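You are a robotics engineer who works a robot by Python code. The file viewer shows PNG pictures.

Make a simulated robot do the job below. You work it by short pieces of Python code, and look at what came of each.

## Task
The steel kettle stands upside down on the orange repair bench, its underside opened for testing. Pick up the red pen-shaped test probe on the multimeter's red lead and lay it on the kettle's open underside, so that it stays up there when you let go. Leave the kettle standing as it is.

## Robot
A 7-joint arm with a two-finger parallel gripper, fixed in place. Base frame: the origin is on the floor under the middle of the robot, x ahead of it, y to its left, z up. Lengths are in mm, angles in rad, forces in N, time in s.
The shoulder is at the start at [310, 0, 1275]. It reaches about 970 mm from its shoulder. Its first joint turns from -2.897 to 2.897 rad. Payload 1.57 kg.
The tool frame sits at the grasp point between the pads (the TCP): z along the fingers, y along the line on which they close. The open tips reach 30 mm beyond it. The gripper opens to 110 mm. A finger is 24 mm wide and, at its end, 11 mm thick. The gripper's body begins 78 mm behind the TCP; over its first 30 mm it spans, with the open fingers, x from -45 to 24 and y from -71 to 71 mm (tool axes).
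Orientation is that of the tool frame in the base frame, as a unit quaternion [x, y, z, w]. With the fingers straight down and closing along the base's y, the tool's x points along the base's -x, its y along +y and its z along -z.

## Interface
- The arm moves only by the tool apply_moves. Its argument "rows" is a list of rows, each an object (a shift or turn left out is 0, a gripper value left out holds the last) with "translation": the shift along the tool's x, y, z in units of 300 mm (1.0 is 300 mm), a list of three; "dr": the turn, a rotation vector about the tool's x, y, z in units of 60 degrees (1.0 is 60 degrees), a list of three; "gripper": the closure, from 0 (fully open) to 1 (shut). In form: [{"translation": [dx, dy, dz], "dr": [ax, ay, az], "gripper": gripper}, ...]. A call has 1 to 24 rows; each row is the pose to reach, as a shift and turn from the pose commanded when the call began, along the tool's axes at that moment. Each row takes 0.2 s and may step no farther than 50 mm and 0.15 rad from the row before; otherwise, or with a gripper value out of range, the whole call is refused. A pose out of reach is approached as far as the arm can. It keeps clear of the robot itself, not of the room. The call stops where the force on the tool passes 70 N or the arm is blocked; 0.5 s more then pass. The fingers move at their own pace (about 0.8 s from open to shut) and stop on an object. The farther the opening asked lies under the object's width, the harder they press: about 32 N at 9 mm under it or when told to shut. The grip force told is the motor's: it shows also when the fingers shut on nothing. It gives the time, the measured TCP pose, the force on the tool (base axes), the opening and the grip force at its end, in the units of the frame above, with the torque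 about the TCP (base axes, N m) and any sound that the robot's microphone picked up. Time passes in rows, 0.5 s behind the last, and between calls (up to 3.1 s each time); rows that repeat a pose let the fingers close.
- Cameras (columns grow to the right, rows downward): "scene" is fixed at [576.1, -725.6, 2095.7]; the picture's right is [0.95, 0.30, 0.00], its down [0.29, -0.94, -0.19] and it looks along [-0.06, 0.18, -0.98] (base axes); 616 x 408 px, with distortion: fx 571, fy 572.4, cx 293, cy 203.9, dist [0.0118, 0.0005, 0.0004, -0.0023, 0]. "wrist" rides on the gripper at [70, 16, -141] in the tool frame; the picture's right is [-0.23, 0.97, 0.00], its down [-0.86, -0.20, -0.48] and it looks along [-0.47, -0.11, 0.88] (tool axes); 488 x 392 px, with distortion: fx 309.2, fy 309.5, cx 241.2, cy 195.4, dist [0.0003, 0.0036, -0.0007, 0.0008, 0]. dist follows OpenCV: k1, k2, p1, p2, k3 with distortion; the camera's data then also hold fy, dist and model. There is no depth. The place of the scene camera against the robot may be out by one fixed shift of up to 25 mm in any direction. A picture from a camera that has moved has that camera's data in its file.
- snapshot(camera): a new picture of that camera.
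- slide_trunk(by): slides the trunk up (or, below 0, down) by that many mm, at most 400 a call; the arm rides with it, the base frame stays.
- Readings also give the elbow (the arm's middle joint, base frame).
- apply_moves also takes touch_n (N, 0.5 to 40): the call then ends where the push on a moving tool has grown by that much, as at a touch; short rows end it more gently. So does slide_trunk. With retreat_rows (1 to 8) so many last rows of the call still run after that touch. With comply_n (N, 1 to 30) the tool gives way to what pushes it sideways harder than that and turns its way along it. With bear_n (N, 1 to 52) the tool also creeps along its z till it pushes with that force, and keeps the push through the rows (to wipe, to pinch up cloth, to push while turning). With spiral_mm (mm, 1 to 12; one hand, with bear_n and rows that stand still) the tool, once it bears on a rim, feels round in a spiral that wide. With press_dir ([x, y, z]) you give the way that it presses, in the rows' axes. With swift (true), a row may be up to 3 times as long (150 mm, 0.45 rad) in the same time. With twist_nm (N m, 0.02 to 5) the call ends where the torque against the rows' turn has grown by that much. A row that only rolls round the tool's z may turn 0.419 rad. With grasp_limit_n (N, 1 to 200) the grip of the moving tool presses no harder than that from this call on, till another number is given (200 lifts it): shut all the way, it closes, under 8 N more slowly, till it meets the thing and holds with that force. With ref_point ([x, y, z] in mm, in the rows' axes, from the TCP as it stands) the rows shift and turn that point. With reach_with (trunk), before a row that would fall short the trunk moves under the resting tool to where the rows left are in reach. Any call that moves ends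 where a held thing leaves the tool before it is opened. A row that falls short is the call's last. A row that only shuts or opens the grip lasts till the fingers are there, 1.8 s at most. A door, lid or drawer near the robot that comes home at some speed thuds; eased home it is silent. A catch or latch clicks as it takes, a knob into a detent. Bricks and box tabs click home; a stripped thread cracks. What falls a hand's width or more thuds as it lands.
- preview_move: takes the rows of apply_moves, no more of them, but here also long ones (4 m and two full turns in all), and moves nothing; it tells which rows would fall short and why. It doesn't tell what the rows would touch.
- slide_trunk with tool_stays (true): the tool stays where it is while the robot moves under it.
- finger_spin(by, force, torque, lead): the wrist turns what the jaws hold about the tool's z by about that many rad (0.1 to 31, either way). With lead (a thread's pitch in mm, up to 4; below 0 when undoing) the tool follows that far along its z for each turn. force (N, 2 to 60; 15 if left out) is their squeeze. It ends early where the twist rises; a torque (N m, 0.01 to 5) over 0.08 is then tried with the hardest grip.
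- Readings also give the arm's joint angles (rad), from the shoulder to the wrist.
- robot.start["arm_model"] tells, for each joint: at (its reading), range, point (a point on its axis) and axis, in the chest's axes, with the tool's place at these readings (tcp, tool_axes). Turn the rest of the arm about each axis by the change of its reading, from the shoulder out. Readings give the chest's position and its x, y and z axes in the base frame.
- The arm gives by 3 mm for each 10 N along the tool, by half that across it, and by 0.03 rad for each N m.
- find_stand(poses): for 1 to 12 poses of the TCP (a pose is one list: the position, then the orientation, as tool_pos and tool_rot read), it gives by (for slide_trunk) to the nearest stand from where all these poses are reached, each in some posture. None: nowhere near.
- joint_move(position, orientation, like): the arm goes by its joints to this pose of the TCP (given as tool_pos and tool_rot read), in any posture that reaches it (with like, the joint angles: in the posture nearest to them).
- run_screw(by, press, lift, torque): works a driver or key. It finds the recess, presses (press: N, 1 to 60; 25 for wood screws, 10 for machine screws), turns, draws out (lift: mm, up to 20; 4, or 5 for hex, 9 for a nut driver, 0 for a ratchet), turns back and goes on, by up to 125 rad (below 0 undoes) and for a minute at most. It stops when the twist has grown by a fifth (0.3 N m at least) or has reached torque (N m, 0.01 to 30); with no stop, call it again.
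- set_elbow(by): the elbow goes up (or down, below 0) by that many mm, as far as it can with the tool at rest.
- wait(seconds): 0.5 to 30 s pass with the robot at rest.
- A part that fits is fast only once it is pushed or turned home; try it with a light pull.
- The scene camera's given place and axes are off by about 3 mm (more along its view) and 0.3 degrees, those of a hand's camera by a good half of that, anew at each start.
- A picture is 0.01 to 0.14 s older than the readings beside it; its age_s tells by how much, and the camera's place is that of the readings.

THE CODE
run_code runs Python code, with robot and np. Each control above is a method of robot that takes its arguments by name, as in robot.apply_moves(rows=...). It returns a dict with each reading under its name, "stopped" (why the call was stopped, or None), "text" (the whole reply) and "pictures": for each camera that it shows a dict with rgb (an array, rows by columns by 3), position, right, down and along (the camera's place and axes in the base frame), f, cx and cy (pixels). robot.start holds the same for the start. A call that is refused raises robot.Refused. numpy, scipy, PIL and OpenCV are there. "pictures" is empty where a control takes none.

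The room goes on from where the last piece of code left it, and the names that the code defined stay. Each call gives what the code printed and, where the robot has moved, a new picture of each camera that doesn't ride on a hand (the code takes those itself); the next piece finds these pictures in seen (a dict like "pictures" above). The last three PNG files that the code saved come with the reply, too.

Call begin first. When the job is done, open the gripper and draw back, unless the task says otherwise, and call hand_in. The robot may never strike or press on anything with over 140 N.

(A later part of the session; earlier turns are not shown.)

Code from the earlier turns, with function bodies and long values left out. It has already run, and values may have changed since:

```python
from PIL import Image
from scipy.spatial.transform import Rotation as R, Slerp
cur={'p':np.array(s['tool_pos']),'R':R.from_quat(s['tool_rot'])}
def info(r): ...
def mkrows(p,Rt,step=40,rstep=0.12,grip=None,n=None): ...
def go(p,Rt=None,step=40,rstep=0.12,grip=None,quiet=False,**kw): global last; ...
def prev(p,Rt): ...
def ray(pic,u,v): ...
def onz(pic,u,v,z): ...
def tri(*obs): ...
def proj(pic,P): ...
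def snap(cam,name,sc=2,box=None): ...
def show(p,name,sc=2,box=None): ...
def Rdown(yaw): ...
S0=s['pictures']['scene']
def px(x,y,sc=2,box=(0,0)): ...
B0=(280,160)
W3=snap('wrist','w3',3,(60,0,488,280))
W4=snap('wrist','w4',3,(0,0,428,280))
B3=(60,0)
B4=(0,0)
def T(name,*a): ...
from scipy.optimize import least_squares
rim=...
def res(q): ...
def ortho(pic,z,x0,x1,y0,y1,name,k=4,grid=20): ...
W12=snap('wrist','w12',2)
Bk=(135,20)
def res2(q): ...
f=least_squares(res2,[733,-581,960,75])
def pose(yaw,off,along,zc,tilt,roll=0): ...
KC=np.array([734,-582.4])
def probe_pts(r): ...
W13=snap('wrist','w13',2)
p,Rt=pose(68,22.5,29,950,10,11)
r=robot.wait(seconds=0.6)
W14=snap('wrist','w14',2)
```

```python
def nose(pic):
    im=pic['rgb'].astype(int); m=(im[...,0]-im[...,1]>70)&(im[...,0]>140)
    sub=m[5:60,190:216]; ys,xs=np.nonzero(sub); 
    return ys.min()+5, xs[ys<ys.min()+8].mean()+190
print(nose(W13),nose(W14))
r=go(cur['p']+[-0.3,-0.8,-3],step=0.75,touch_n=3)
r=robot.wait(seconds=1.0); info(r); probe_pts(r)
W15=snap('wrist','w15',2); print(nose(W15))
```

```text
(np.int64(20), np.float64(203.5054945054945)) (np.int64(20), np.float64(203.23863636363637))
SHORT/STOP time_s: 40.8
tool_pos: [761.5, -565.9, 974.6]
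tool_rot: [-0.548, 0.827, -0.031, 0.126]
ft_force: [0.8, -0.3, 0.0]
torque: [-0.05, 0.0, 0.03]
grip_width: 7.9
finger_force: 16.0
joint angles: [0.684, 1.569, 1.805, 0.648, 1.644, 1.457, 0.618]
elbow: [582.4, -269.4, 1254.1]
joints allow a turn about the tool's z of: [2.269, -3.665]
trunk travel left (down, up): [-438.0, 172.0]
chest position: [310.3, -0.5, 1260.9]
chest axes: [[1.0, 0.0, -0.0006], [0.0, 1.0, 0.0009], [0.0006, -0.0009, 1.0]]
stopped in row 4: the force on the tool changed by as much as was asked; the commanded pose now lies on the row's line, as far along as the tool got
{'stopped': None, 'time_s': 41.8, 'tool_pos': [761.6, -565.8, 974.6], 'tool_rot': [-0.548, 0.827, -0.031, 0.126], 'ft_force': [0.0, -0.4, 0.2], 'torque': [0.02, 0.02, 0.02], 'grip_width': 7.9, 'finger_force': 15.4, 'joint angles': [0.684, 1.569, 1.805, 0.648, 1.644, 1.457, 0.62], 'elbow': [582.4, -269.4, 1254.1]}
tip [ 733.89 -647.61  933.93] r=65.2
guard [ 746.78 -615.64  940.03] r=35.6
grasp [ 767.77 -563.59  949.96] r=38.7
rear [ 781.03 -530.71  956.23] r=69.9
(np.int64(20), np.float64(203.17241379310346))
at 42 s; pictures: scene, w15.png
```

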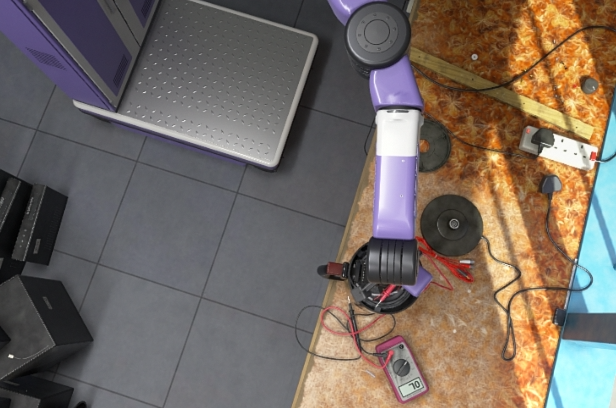

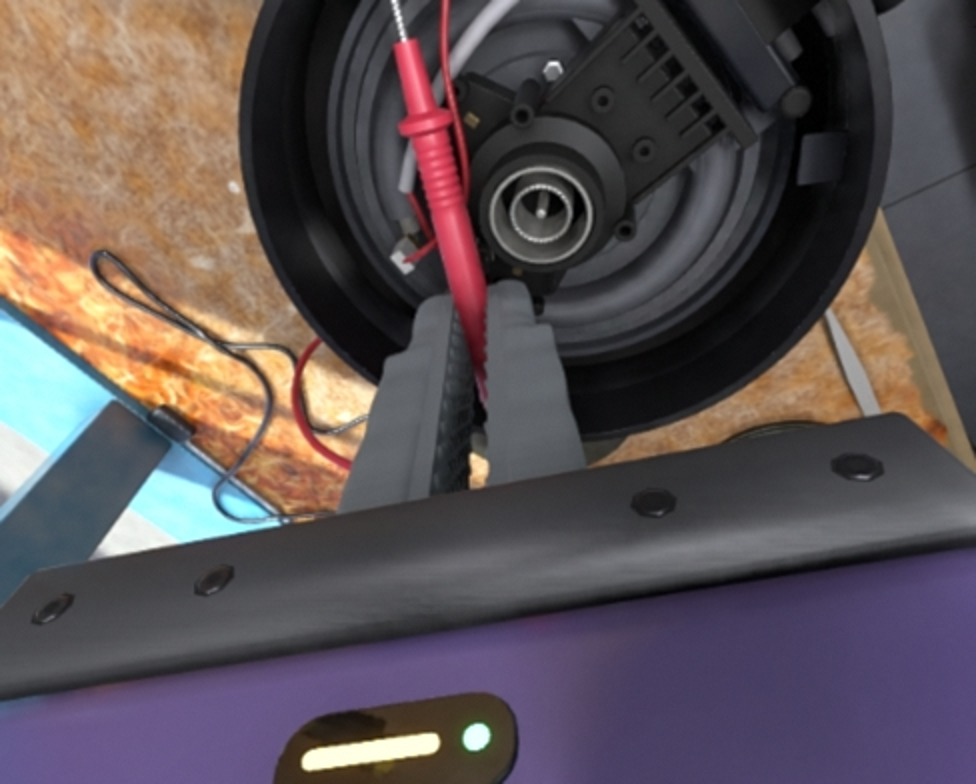

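```python
r=robot.apply_moves(rows=[{'gripper':0.87}]*3); info(r)
W16=snap('wrist','w16',2)
r=robot.wait(seconds=2.0); info(r)
W17=snap('wrist','w17',2)
sb=snap('scene','sb',6,(320,200,490,370))
```

```text
{'stopped': None, 'time_s': 42.7, 'tool_pos': [761.2, -565.9, 974.2], 'tool_rot': [-0.548, 0.827, -0.03, 0.125], 'ft_force': [-0.4, 0.0, -0.7], 'torque': [-0.03, -0.04, 0.01], 'grip_width': 14.1, 'finger_force': 0.1, 'joint angles': [0.686, 1.567, 1.805, 0.644, 1.644, 1.459, 0.62], 'elbow': [582.4, -269.4, 1254.1]}
{'stopped': None, 'time_s': 44.8, 'tool_pos': [761.2, -565.9, 974.2], 'tool_rot': [-0.548, 0.827, -0.03, 0.125], 'ft_force': [-0.6, -0.4, 0.4], 'torque': [0.0, 0.03, -0.03], 'grip_width': 14.1, 'finger_force': 0.1, 'joint angles': [0.686, 1.567, 1.805, 0.644, 1.644, 1.459, 0.62], 'elbow': [582.4, -269.4, 1254.1]}
at 45 s; pictures: scene, w16.png, w17.png, sb.png
```

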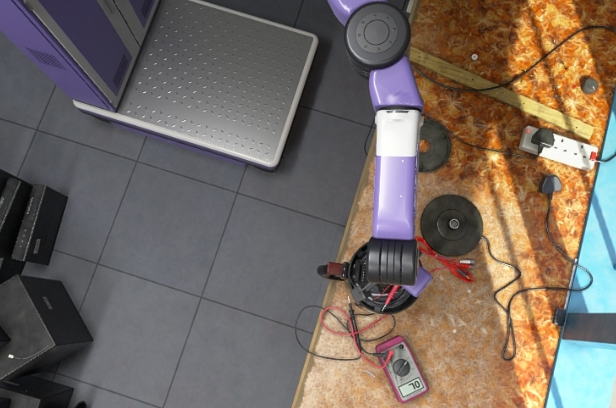

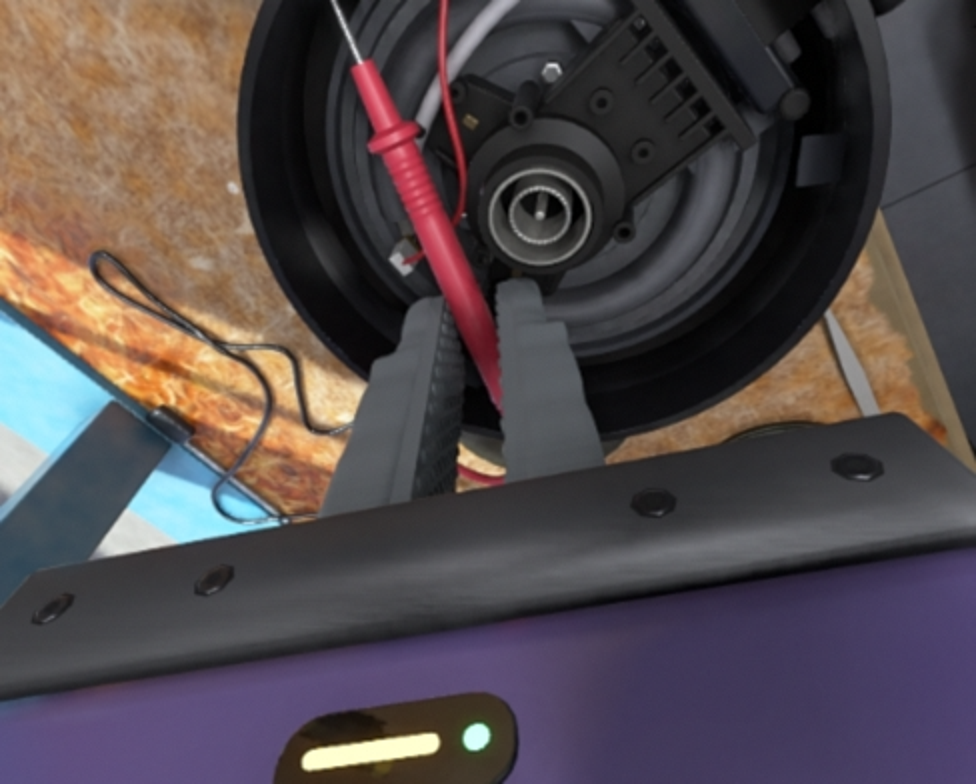

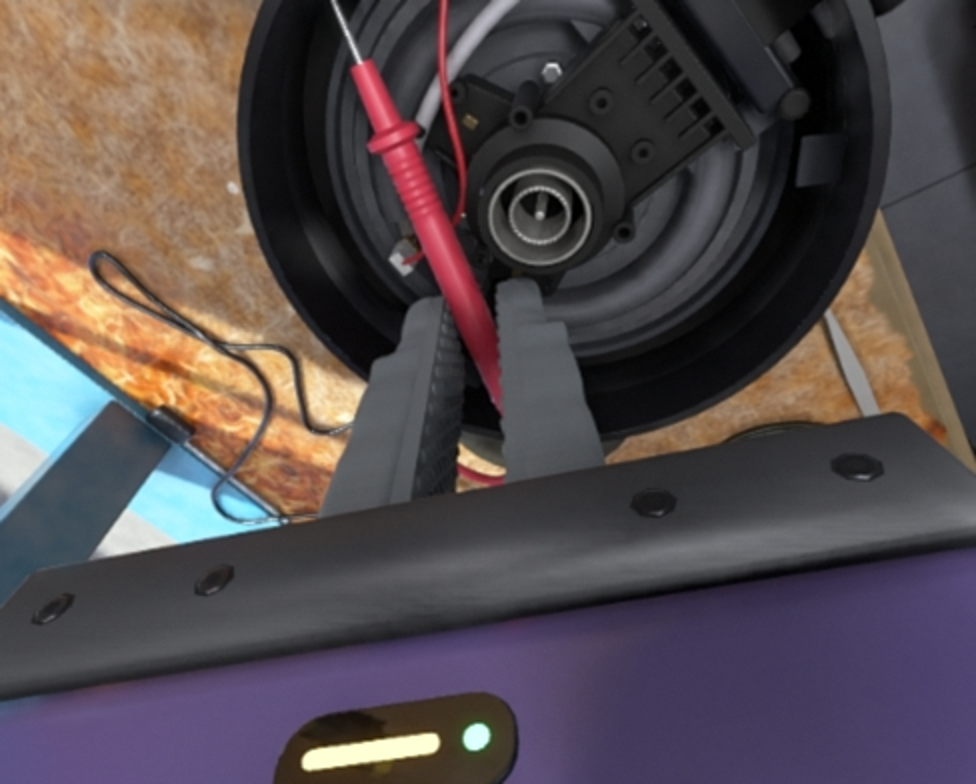

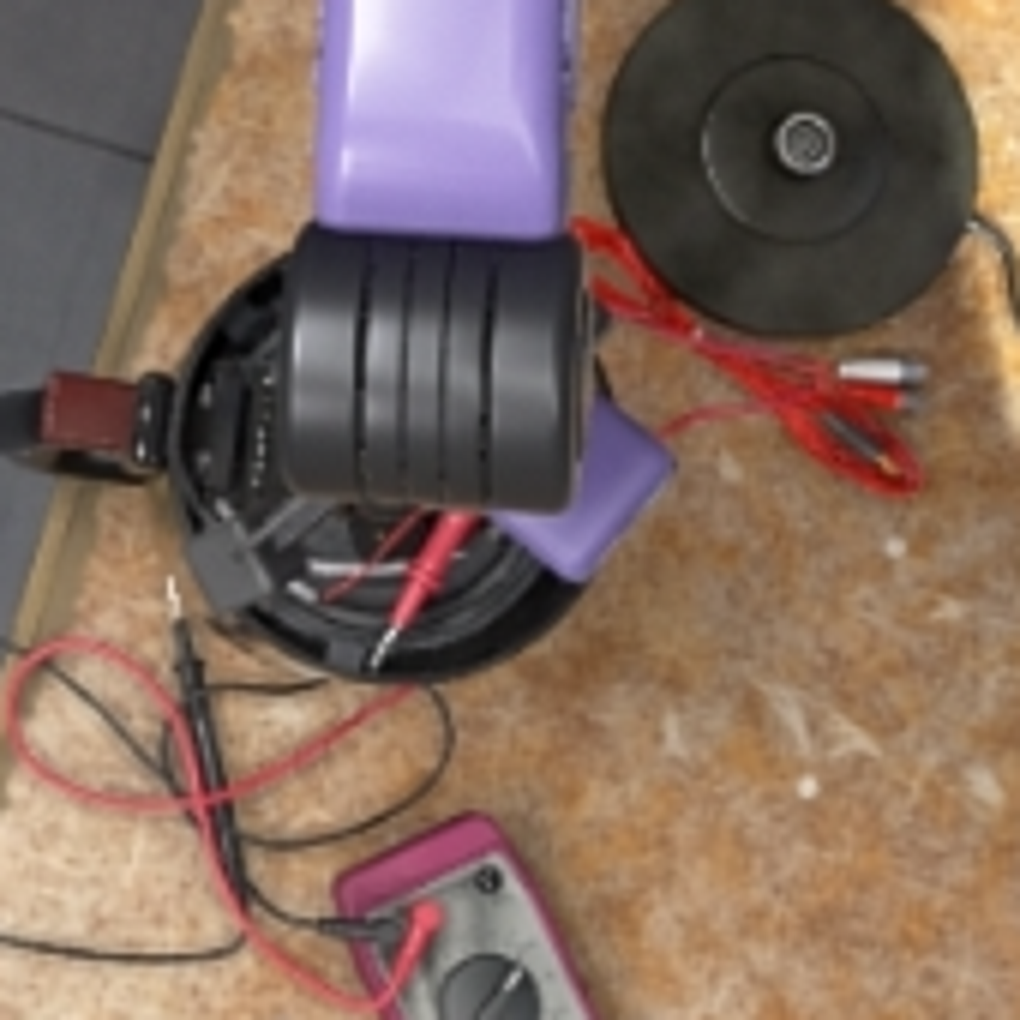

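```python
# scene camera shift from points known from the wrist views
known=[(np.array([734.0,-582.8,948.5]),px(527,577,5,B0)),(np.array([764.3,-450,754.5]),px(598,352,5,B0)),(np.array([684.3,-385.4,755]),px(474,181,5,B0)),(np.array([877.5,-399,780.7]),px(871,319,5,B0)),(np.array([957.4,-534.6,750]),px(946,656,5,B0)),(np.array([946,-632.4,750]),px(873,856,5,B0))]
def shifted(pic,d):
    q=dict(pic); q['position']=np.array(pic['position'])+d; return q
f=least_squares(lambda d:np.concatenate([proj(shifted(S0,d),P)[0]-uv for P,uv in known]),[0,0,0]); dS=f.x; print(dS,f.fun)
S=shifted(S0,dS); Bs=(320,200)
T('nose held',(W14,*px(406,41)),(S,*px(364,606,6,Bs)))
T('guard held',(W14,*px(426,123)),(S,*px(394,567,6,Bs)))
T('nose',(W17,*px(361,63)),(S,*px(394,628,6,Bs)))
T('guard',(W17,*px(394,138)),(S,*px(423,578,6,Bs)))
r=robot.apply_moves(rows=[{'gripper':0.82}]*3); info(r)
r=robot.wait(seconds=1.5)
W18=snap('wrist','w18',2)
sb=snap('scene','sb',6,(320,200,490,370))
```

```text
[ 6.79 13.84 -3.11] [-0.33  0.5   0.04  1.01 -0.16 -0.33  0.22 -0.29  0.42 -0.32 -0.13 -0.64]
nose held [ 740.94 -631.8   933.63] [0.07 0.07]
guard held [ 745.58 -616.46  943.36] [0.73 0.73]
nose [ 752.43 -635.35  934.65] [0.4 0.4]
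guard [ 756.74 -617.2   937.24] [0.07 0.07]
{'stopped': None, 'time_s': 45.8, 'tool_pos': [761.5, -565.8, 974.4], 'tool_rot': [-0.548, 0.827, -0.029, 0.125], 'ft_force': [0.2, 0.3, 0.3], 'torque': [0.02, -0.02, 0.02], 'grip_width': 19.9, 'finger_force': 0.1, 'joint angles': [0.688, 1.567, 1.803, 0.641, 1.642, 1.459, 0.623], 'elbow': [582.1, -270.0, 1251.4]}
at 47 s; pictures: scene, w18.png, sb.png
```

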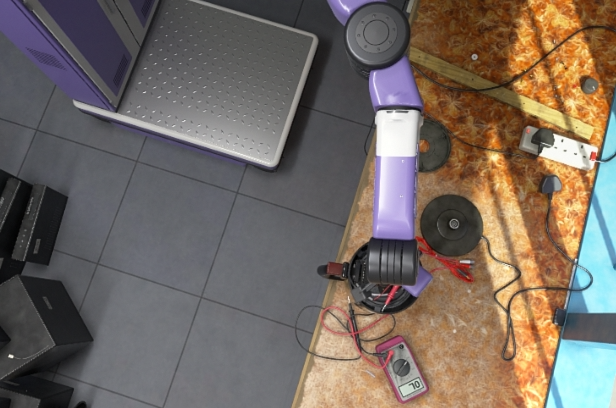

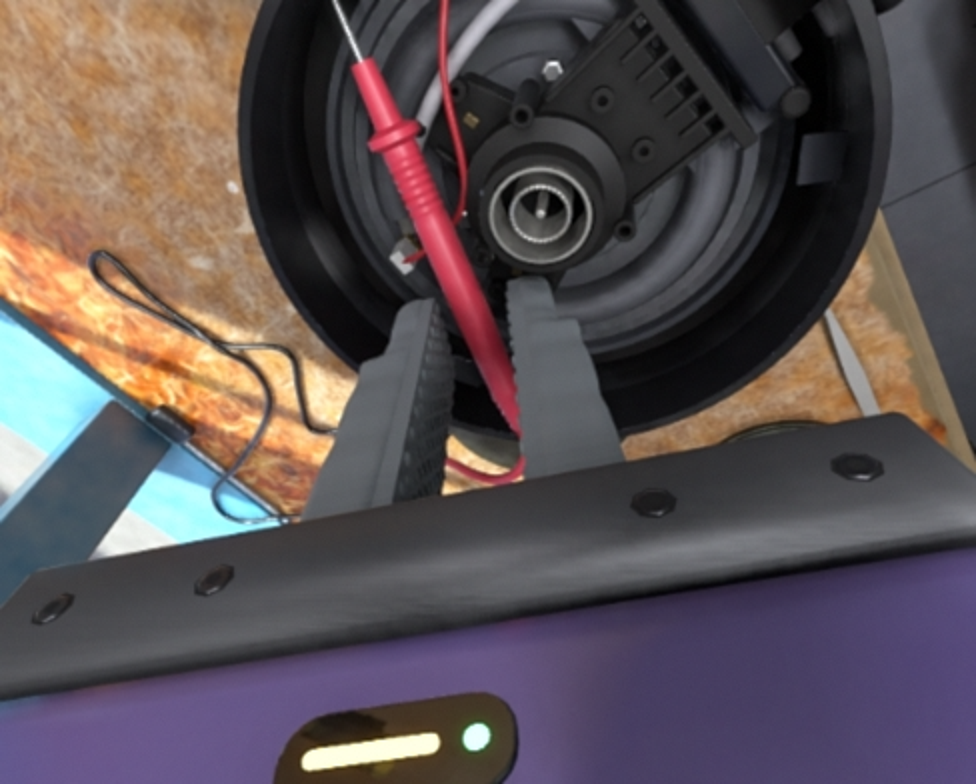

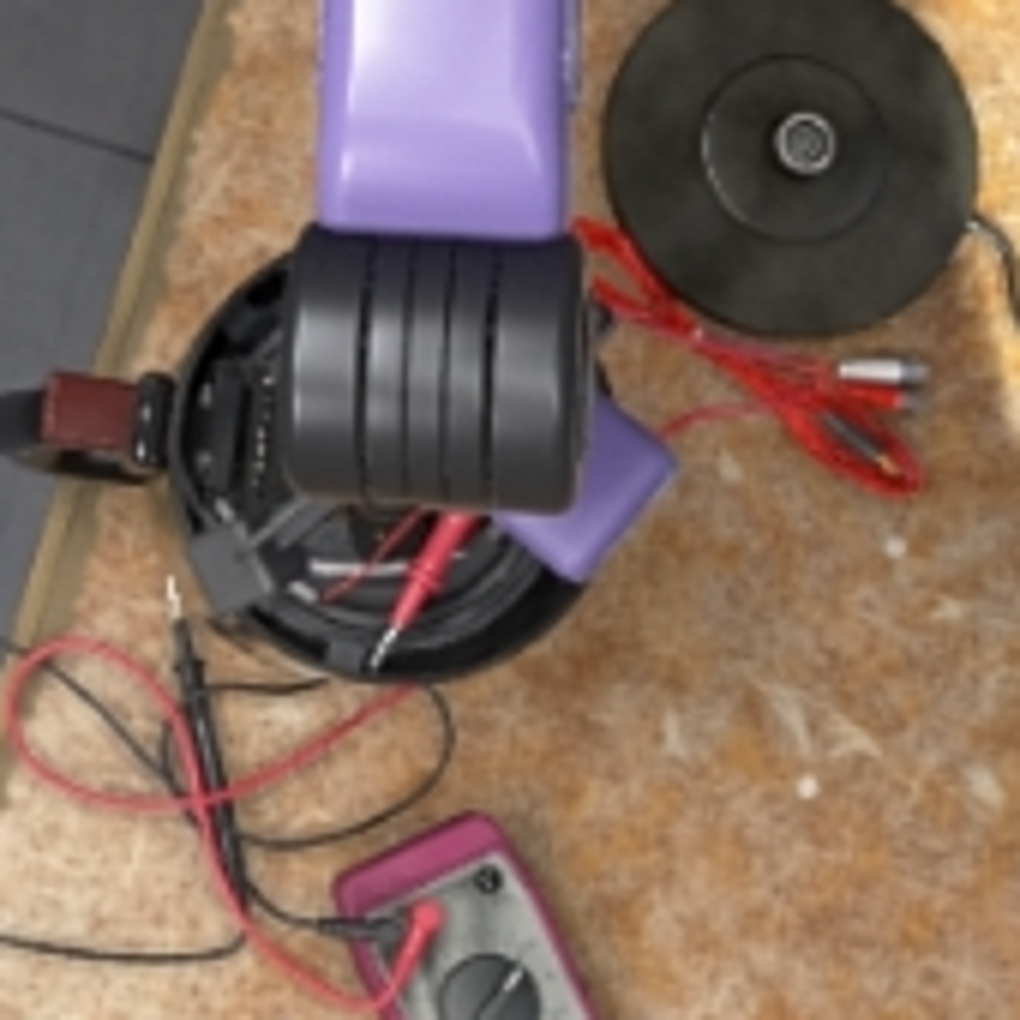

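```python
zax=cur['R'].apply([0,0,1])
go(cur['p']-zax*20,step=3)
W19=snap('wrist','w19',2)
go(cur['p']+[-15,15,70],step=12)
r=robot.apply_moves(rows=[{'gripper':0.0}]*2)
W20=snap('wrist','w20',2)
```

```text
{'stopped': None, 'time_s': 49.1, 'tool_pos': [755.3, -567.3, 995.1], 'tool_rot': [-0.548, 0.827, -0.03, 0.126], 'ft_force': [-1.1, -0.5, 1.2], 'torque': [-0.02, 0.0, -0.01], 'grip_width': 19.9, 'finger_force': 0.0, 'joint angles': [0.679, 1.599, 1.796, 0.677, 1.634, 1.487, 0.604], 'elbow': [583.9, -265.6, 1262.6]}
{'stopped': None, 'time_s': 50.8, 'tool_pos': [741.9, -552.4, 1065.9], 'tool_rot': [-0.548, 0.827, -0.03, 0.126], 'ft_force': [-0.4, 0.0, 1.3], 'torque': [0.02, -0.01, -0.02], 'grip_width': 19.9, 'finger_force': 0.1, 'joint angles': [0.592, 1.714, 1.759, 0.874, 1.592, 1.58, 0.518], 'elbow': [605.3, -242.0, 1307.0]}
at 52 s; pictures: scene, w19.png, w20.png
```

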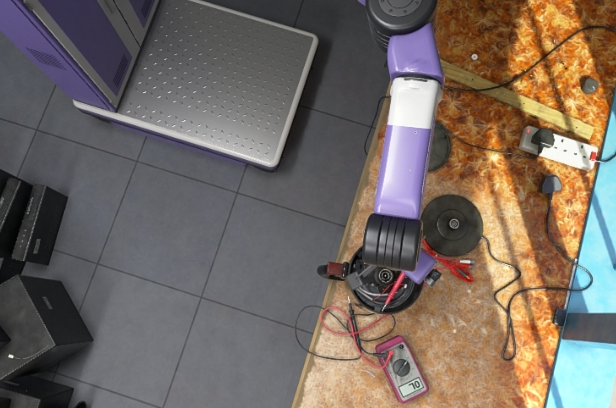

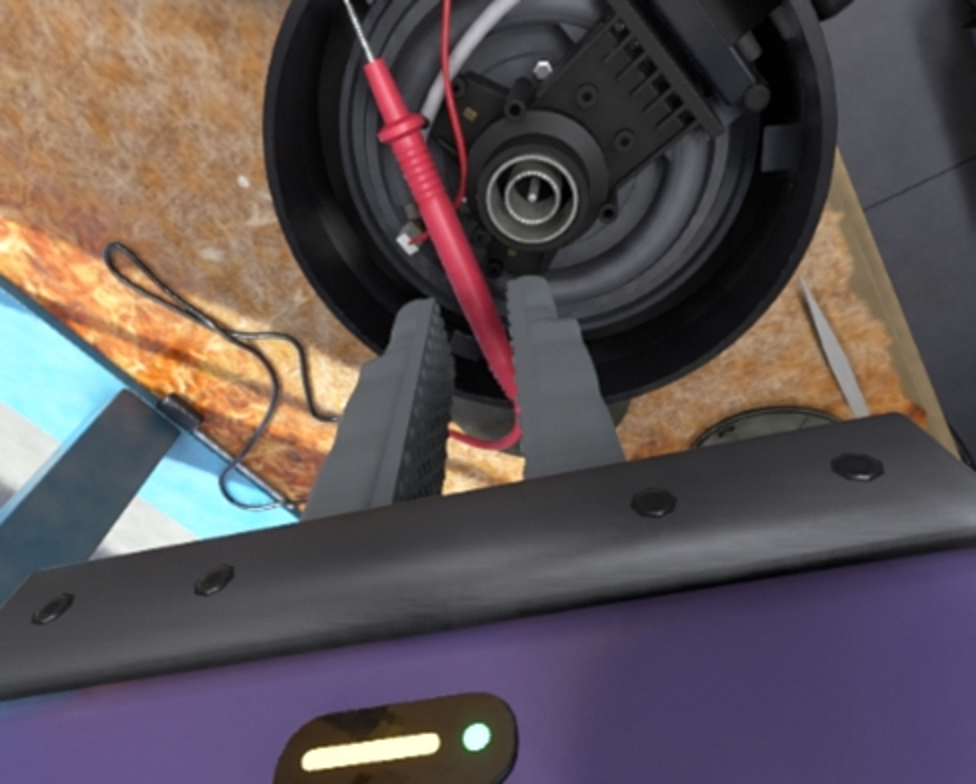

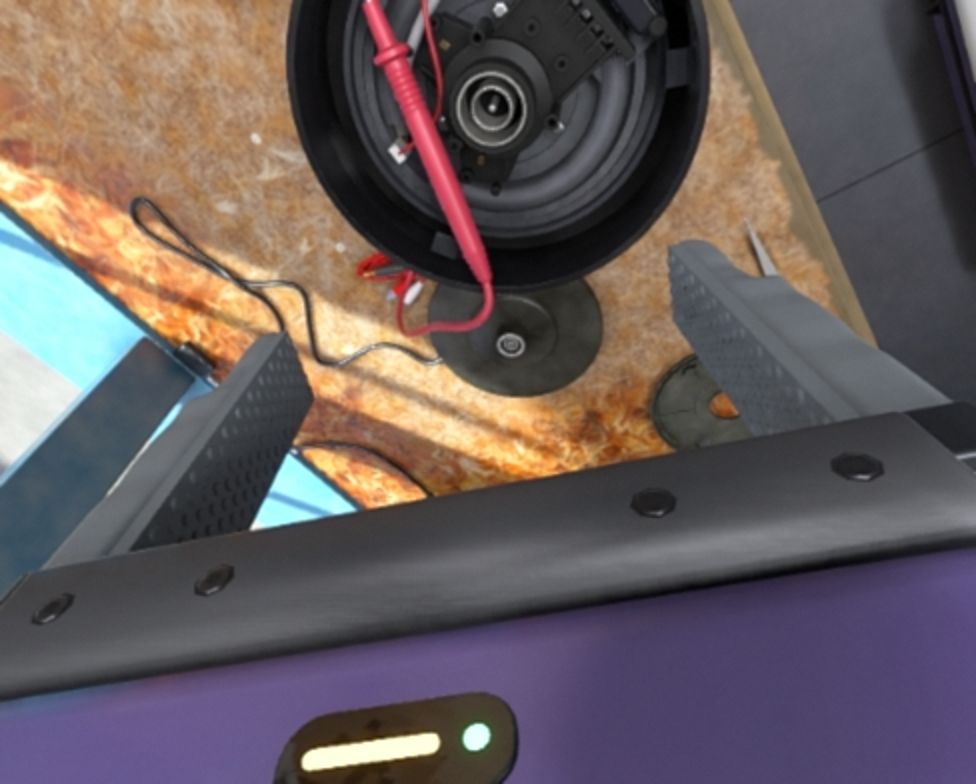

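```python
go(cur['p']+[-30,20,90],step=20)
go([540,-480,1200],Rdown(0),step=25)
robot.wait(seconds=1)
Wa=snap('wrist','wa',4,(120,60,400,280))
s1=robot.snapshot(camera='scene')['pictures']['scene']
r=robot.wait(seconds=15); info(r)
Wb=snap('wrist','wa',4,(120,60,400,280))
s2=robot.snapshot(camera='scene')['pictures']['scene']
box=(290,110,510,408)
ims=[Image.fromarray(p['rgb']).crop(box).resize((660,894),Image.BICUBIC) for p in (S0,s2)]
o=Image.new('RGB',(1320,894));o.paste(ims[0],(0,0));o.paste(ims[1],(660,0));o.save('cmp.png')
def redc(p,b):
    im=p['rgb'][b[1]:b[3],b[0]:b[2]].astype(int); m=(im[...,0]-im[...,1]>70)&(im[...,2]>im[...,1]); ys,xs=np.nonzero(m); return len(xs),round(xs.mean(),2),round(ys.mean(),2)
print(redc(s1,(380,255,415,310)),redc(s2,(380,255,415,310)))
print(redc(Wa,(200,170,290,260)),redc(Wb,(200,170,290,260)))
```

```text
{'stopped': None, 'time_s': 53.3, 'tool_pos': [710.3, -532.2, 1155.3], 'tool_rot': [-0.548, 0.826, -0.029, 0.126], 'ft_force': [0.8, 0.8, 0.5], 'torque': [0.02, 0.02, -0.02], 'grip_width': 110.0, 'finger_force': 0.0, 'joint angles': [0.525, 1.855, 1.689, 1.035, 1.511, 1.7, 0.44], 'elbow': [607.2, -217.8, 1369.3]}
{'stopped': None, 'time_s': 55.9, 'tool_pos': [540.4, -482.4, 1203.9], 'tool_rot': [-0.002, 1.0, 0.0, 0.001], 'ft_force': [-0.1, -0.4, -0.8], 'torque': [0.02, 0.01, 0.01], 'grip_width': 110.0, 'finger_force': 0.0, 'joint angles': [0.354, 1.869, 1.398, 1.569, 1.269, 1.737, 1.161], 'elbow': [638.7, -161.5, 1381.1]}
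{'stopped': None, 'time_s': 71.9, 'tool_pos': [540.5, -482.5, 1203.8], 'tool_rot': [-0.002, 1.0, 0.0, 0.0], 'ft_force': [0.0, -0.7, -0.6], 'torque': [0.0, 0.02, -0.03], 'grip_width': 110.0, 'finger_force': 0.0, 'joint angles': [0.356, 1.869, 1.398, 1.569, 1.269, 1.737, 1.161], 'elbow': [638.7, -161.5, 1381.1]}
(257, np.float64(19.74), np.float64(23.81)) (257, np.float64(19.74), np.float64(23.84))
(95, np.float64(22.73), np.float64(72.67)) (93, np.float64(20.22), np.float64(74.22))
at 72 s; pictures: scene, wa.png, cmp.png
```

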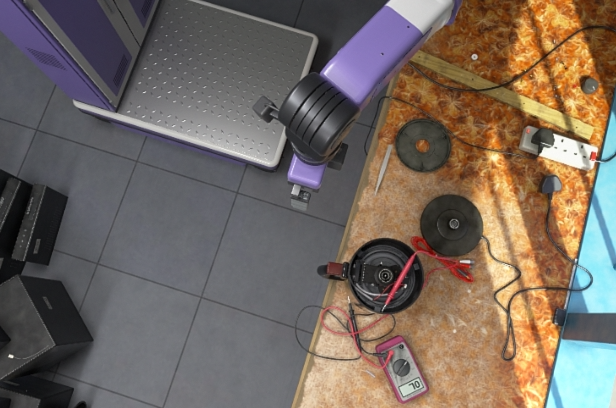

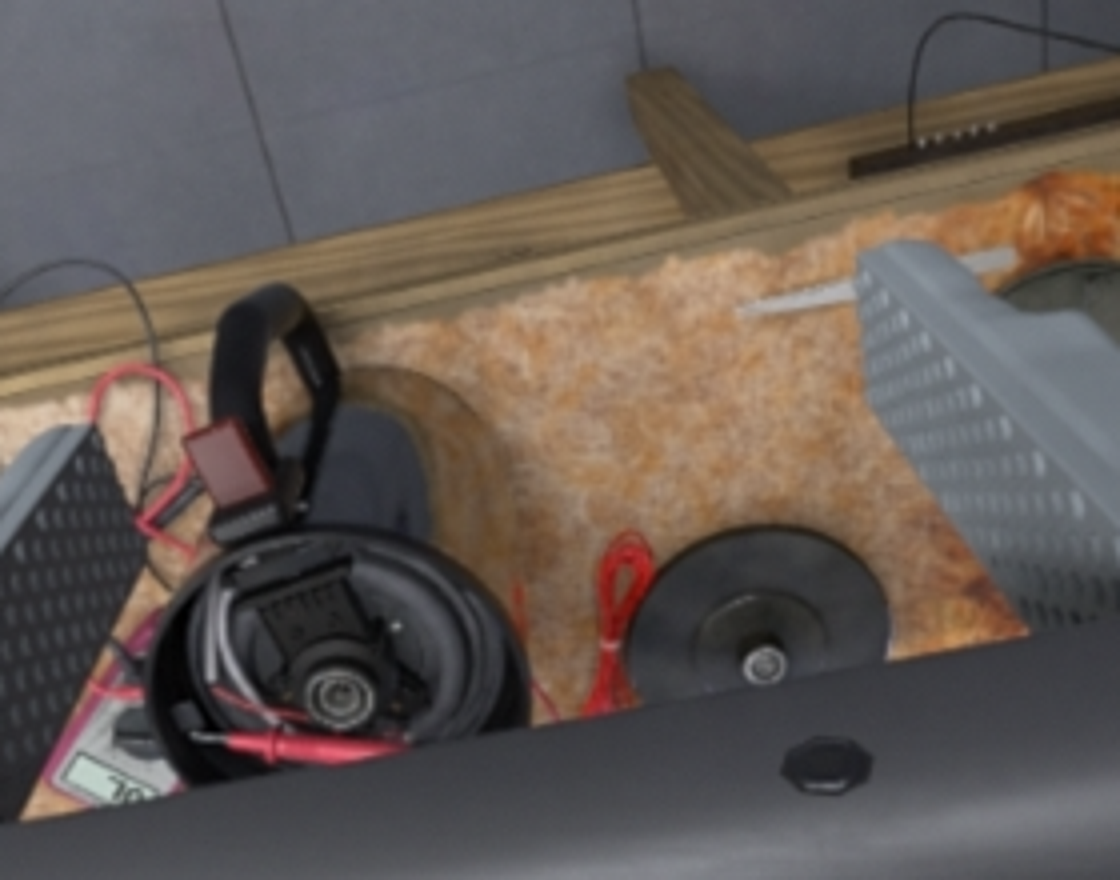

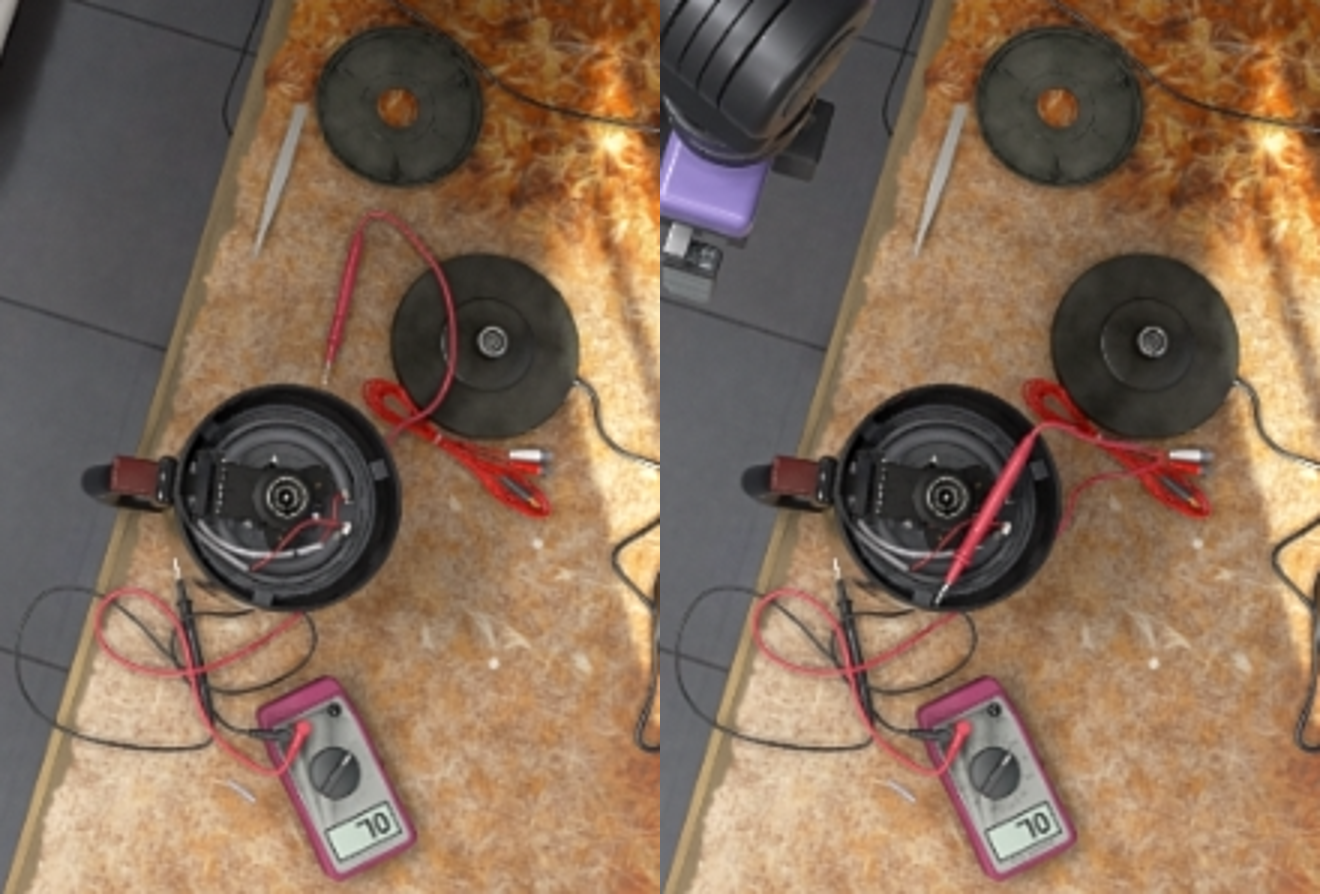

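Request:
hand_in()

```text
Handed in.
```

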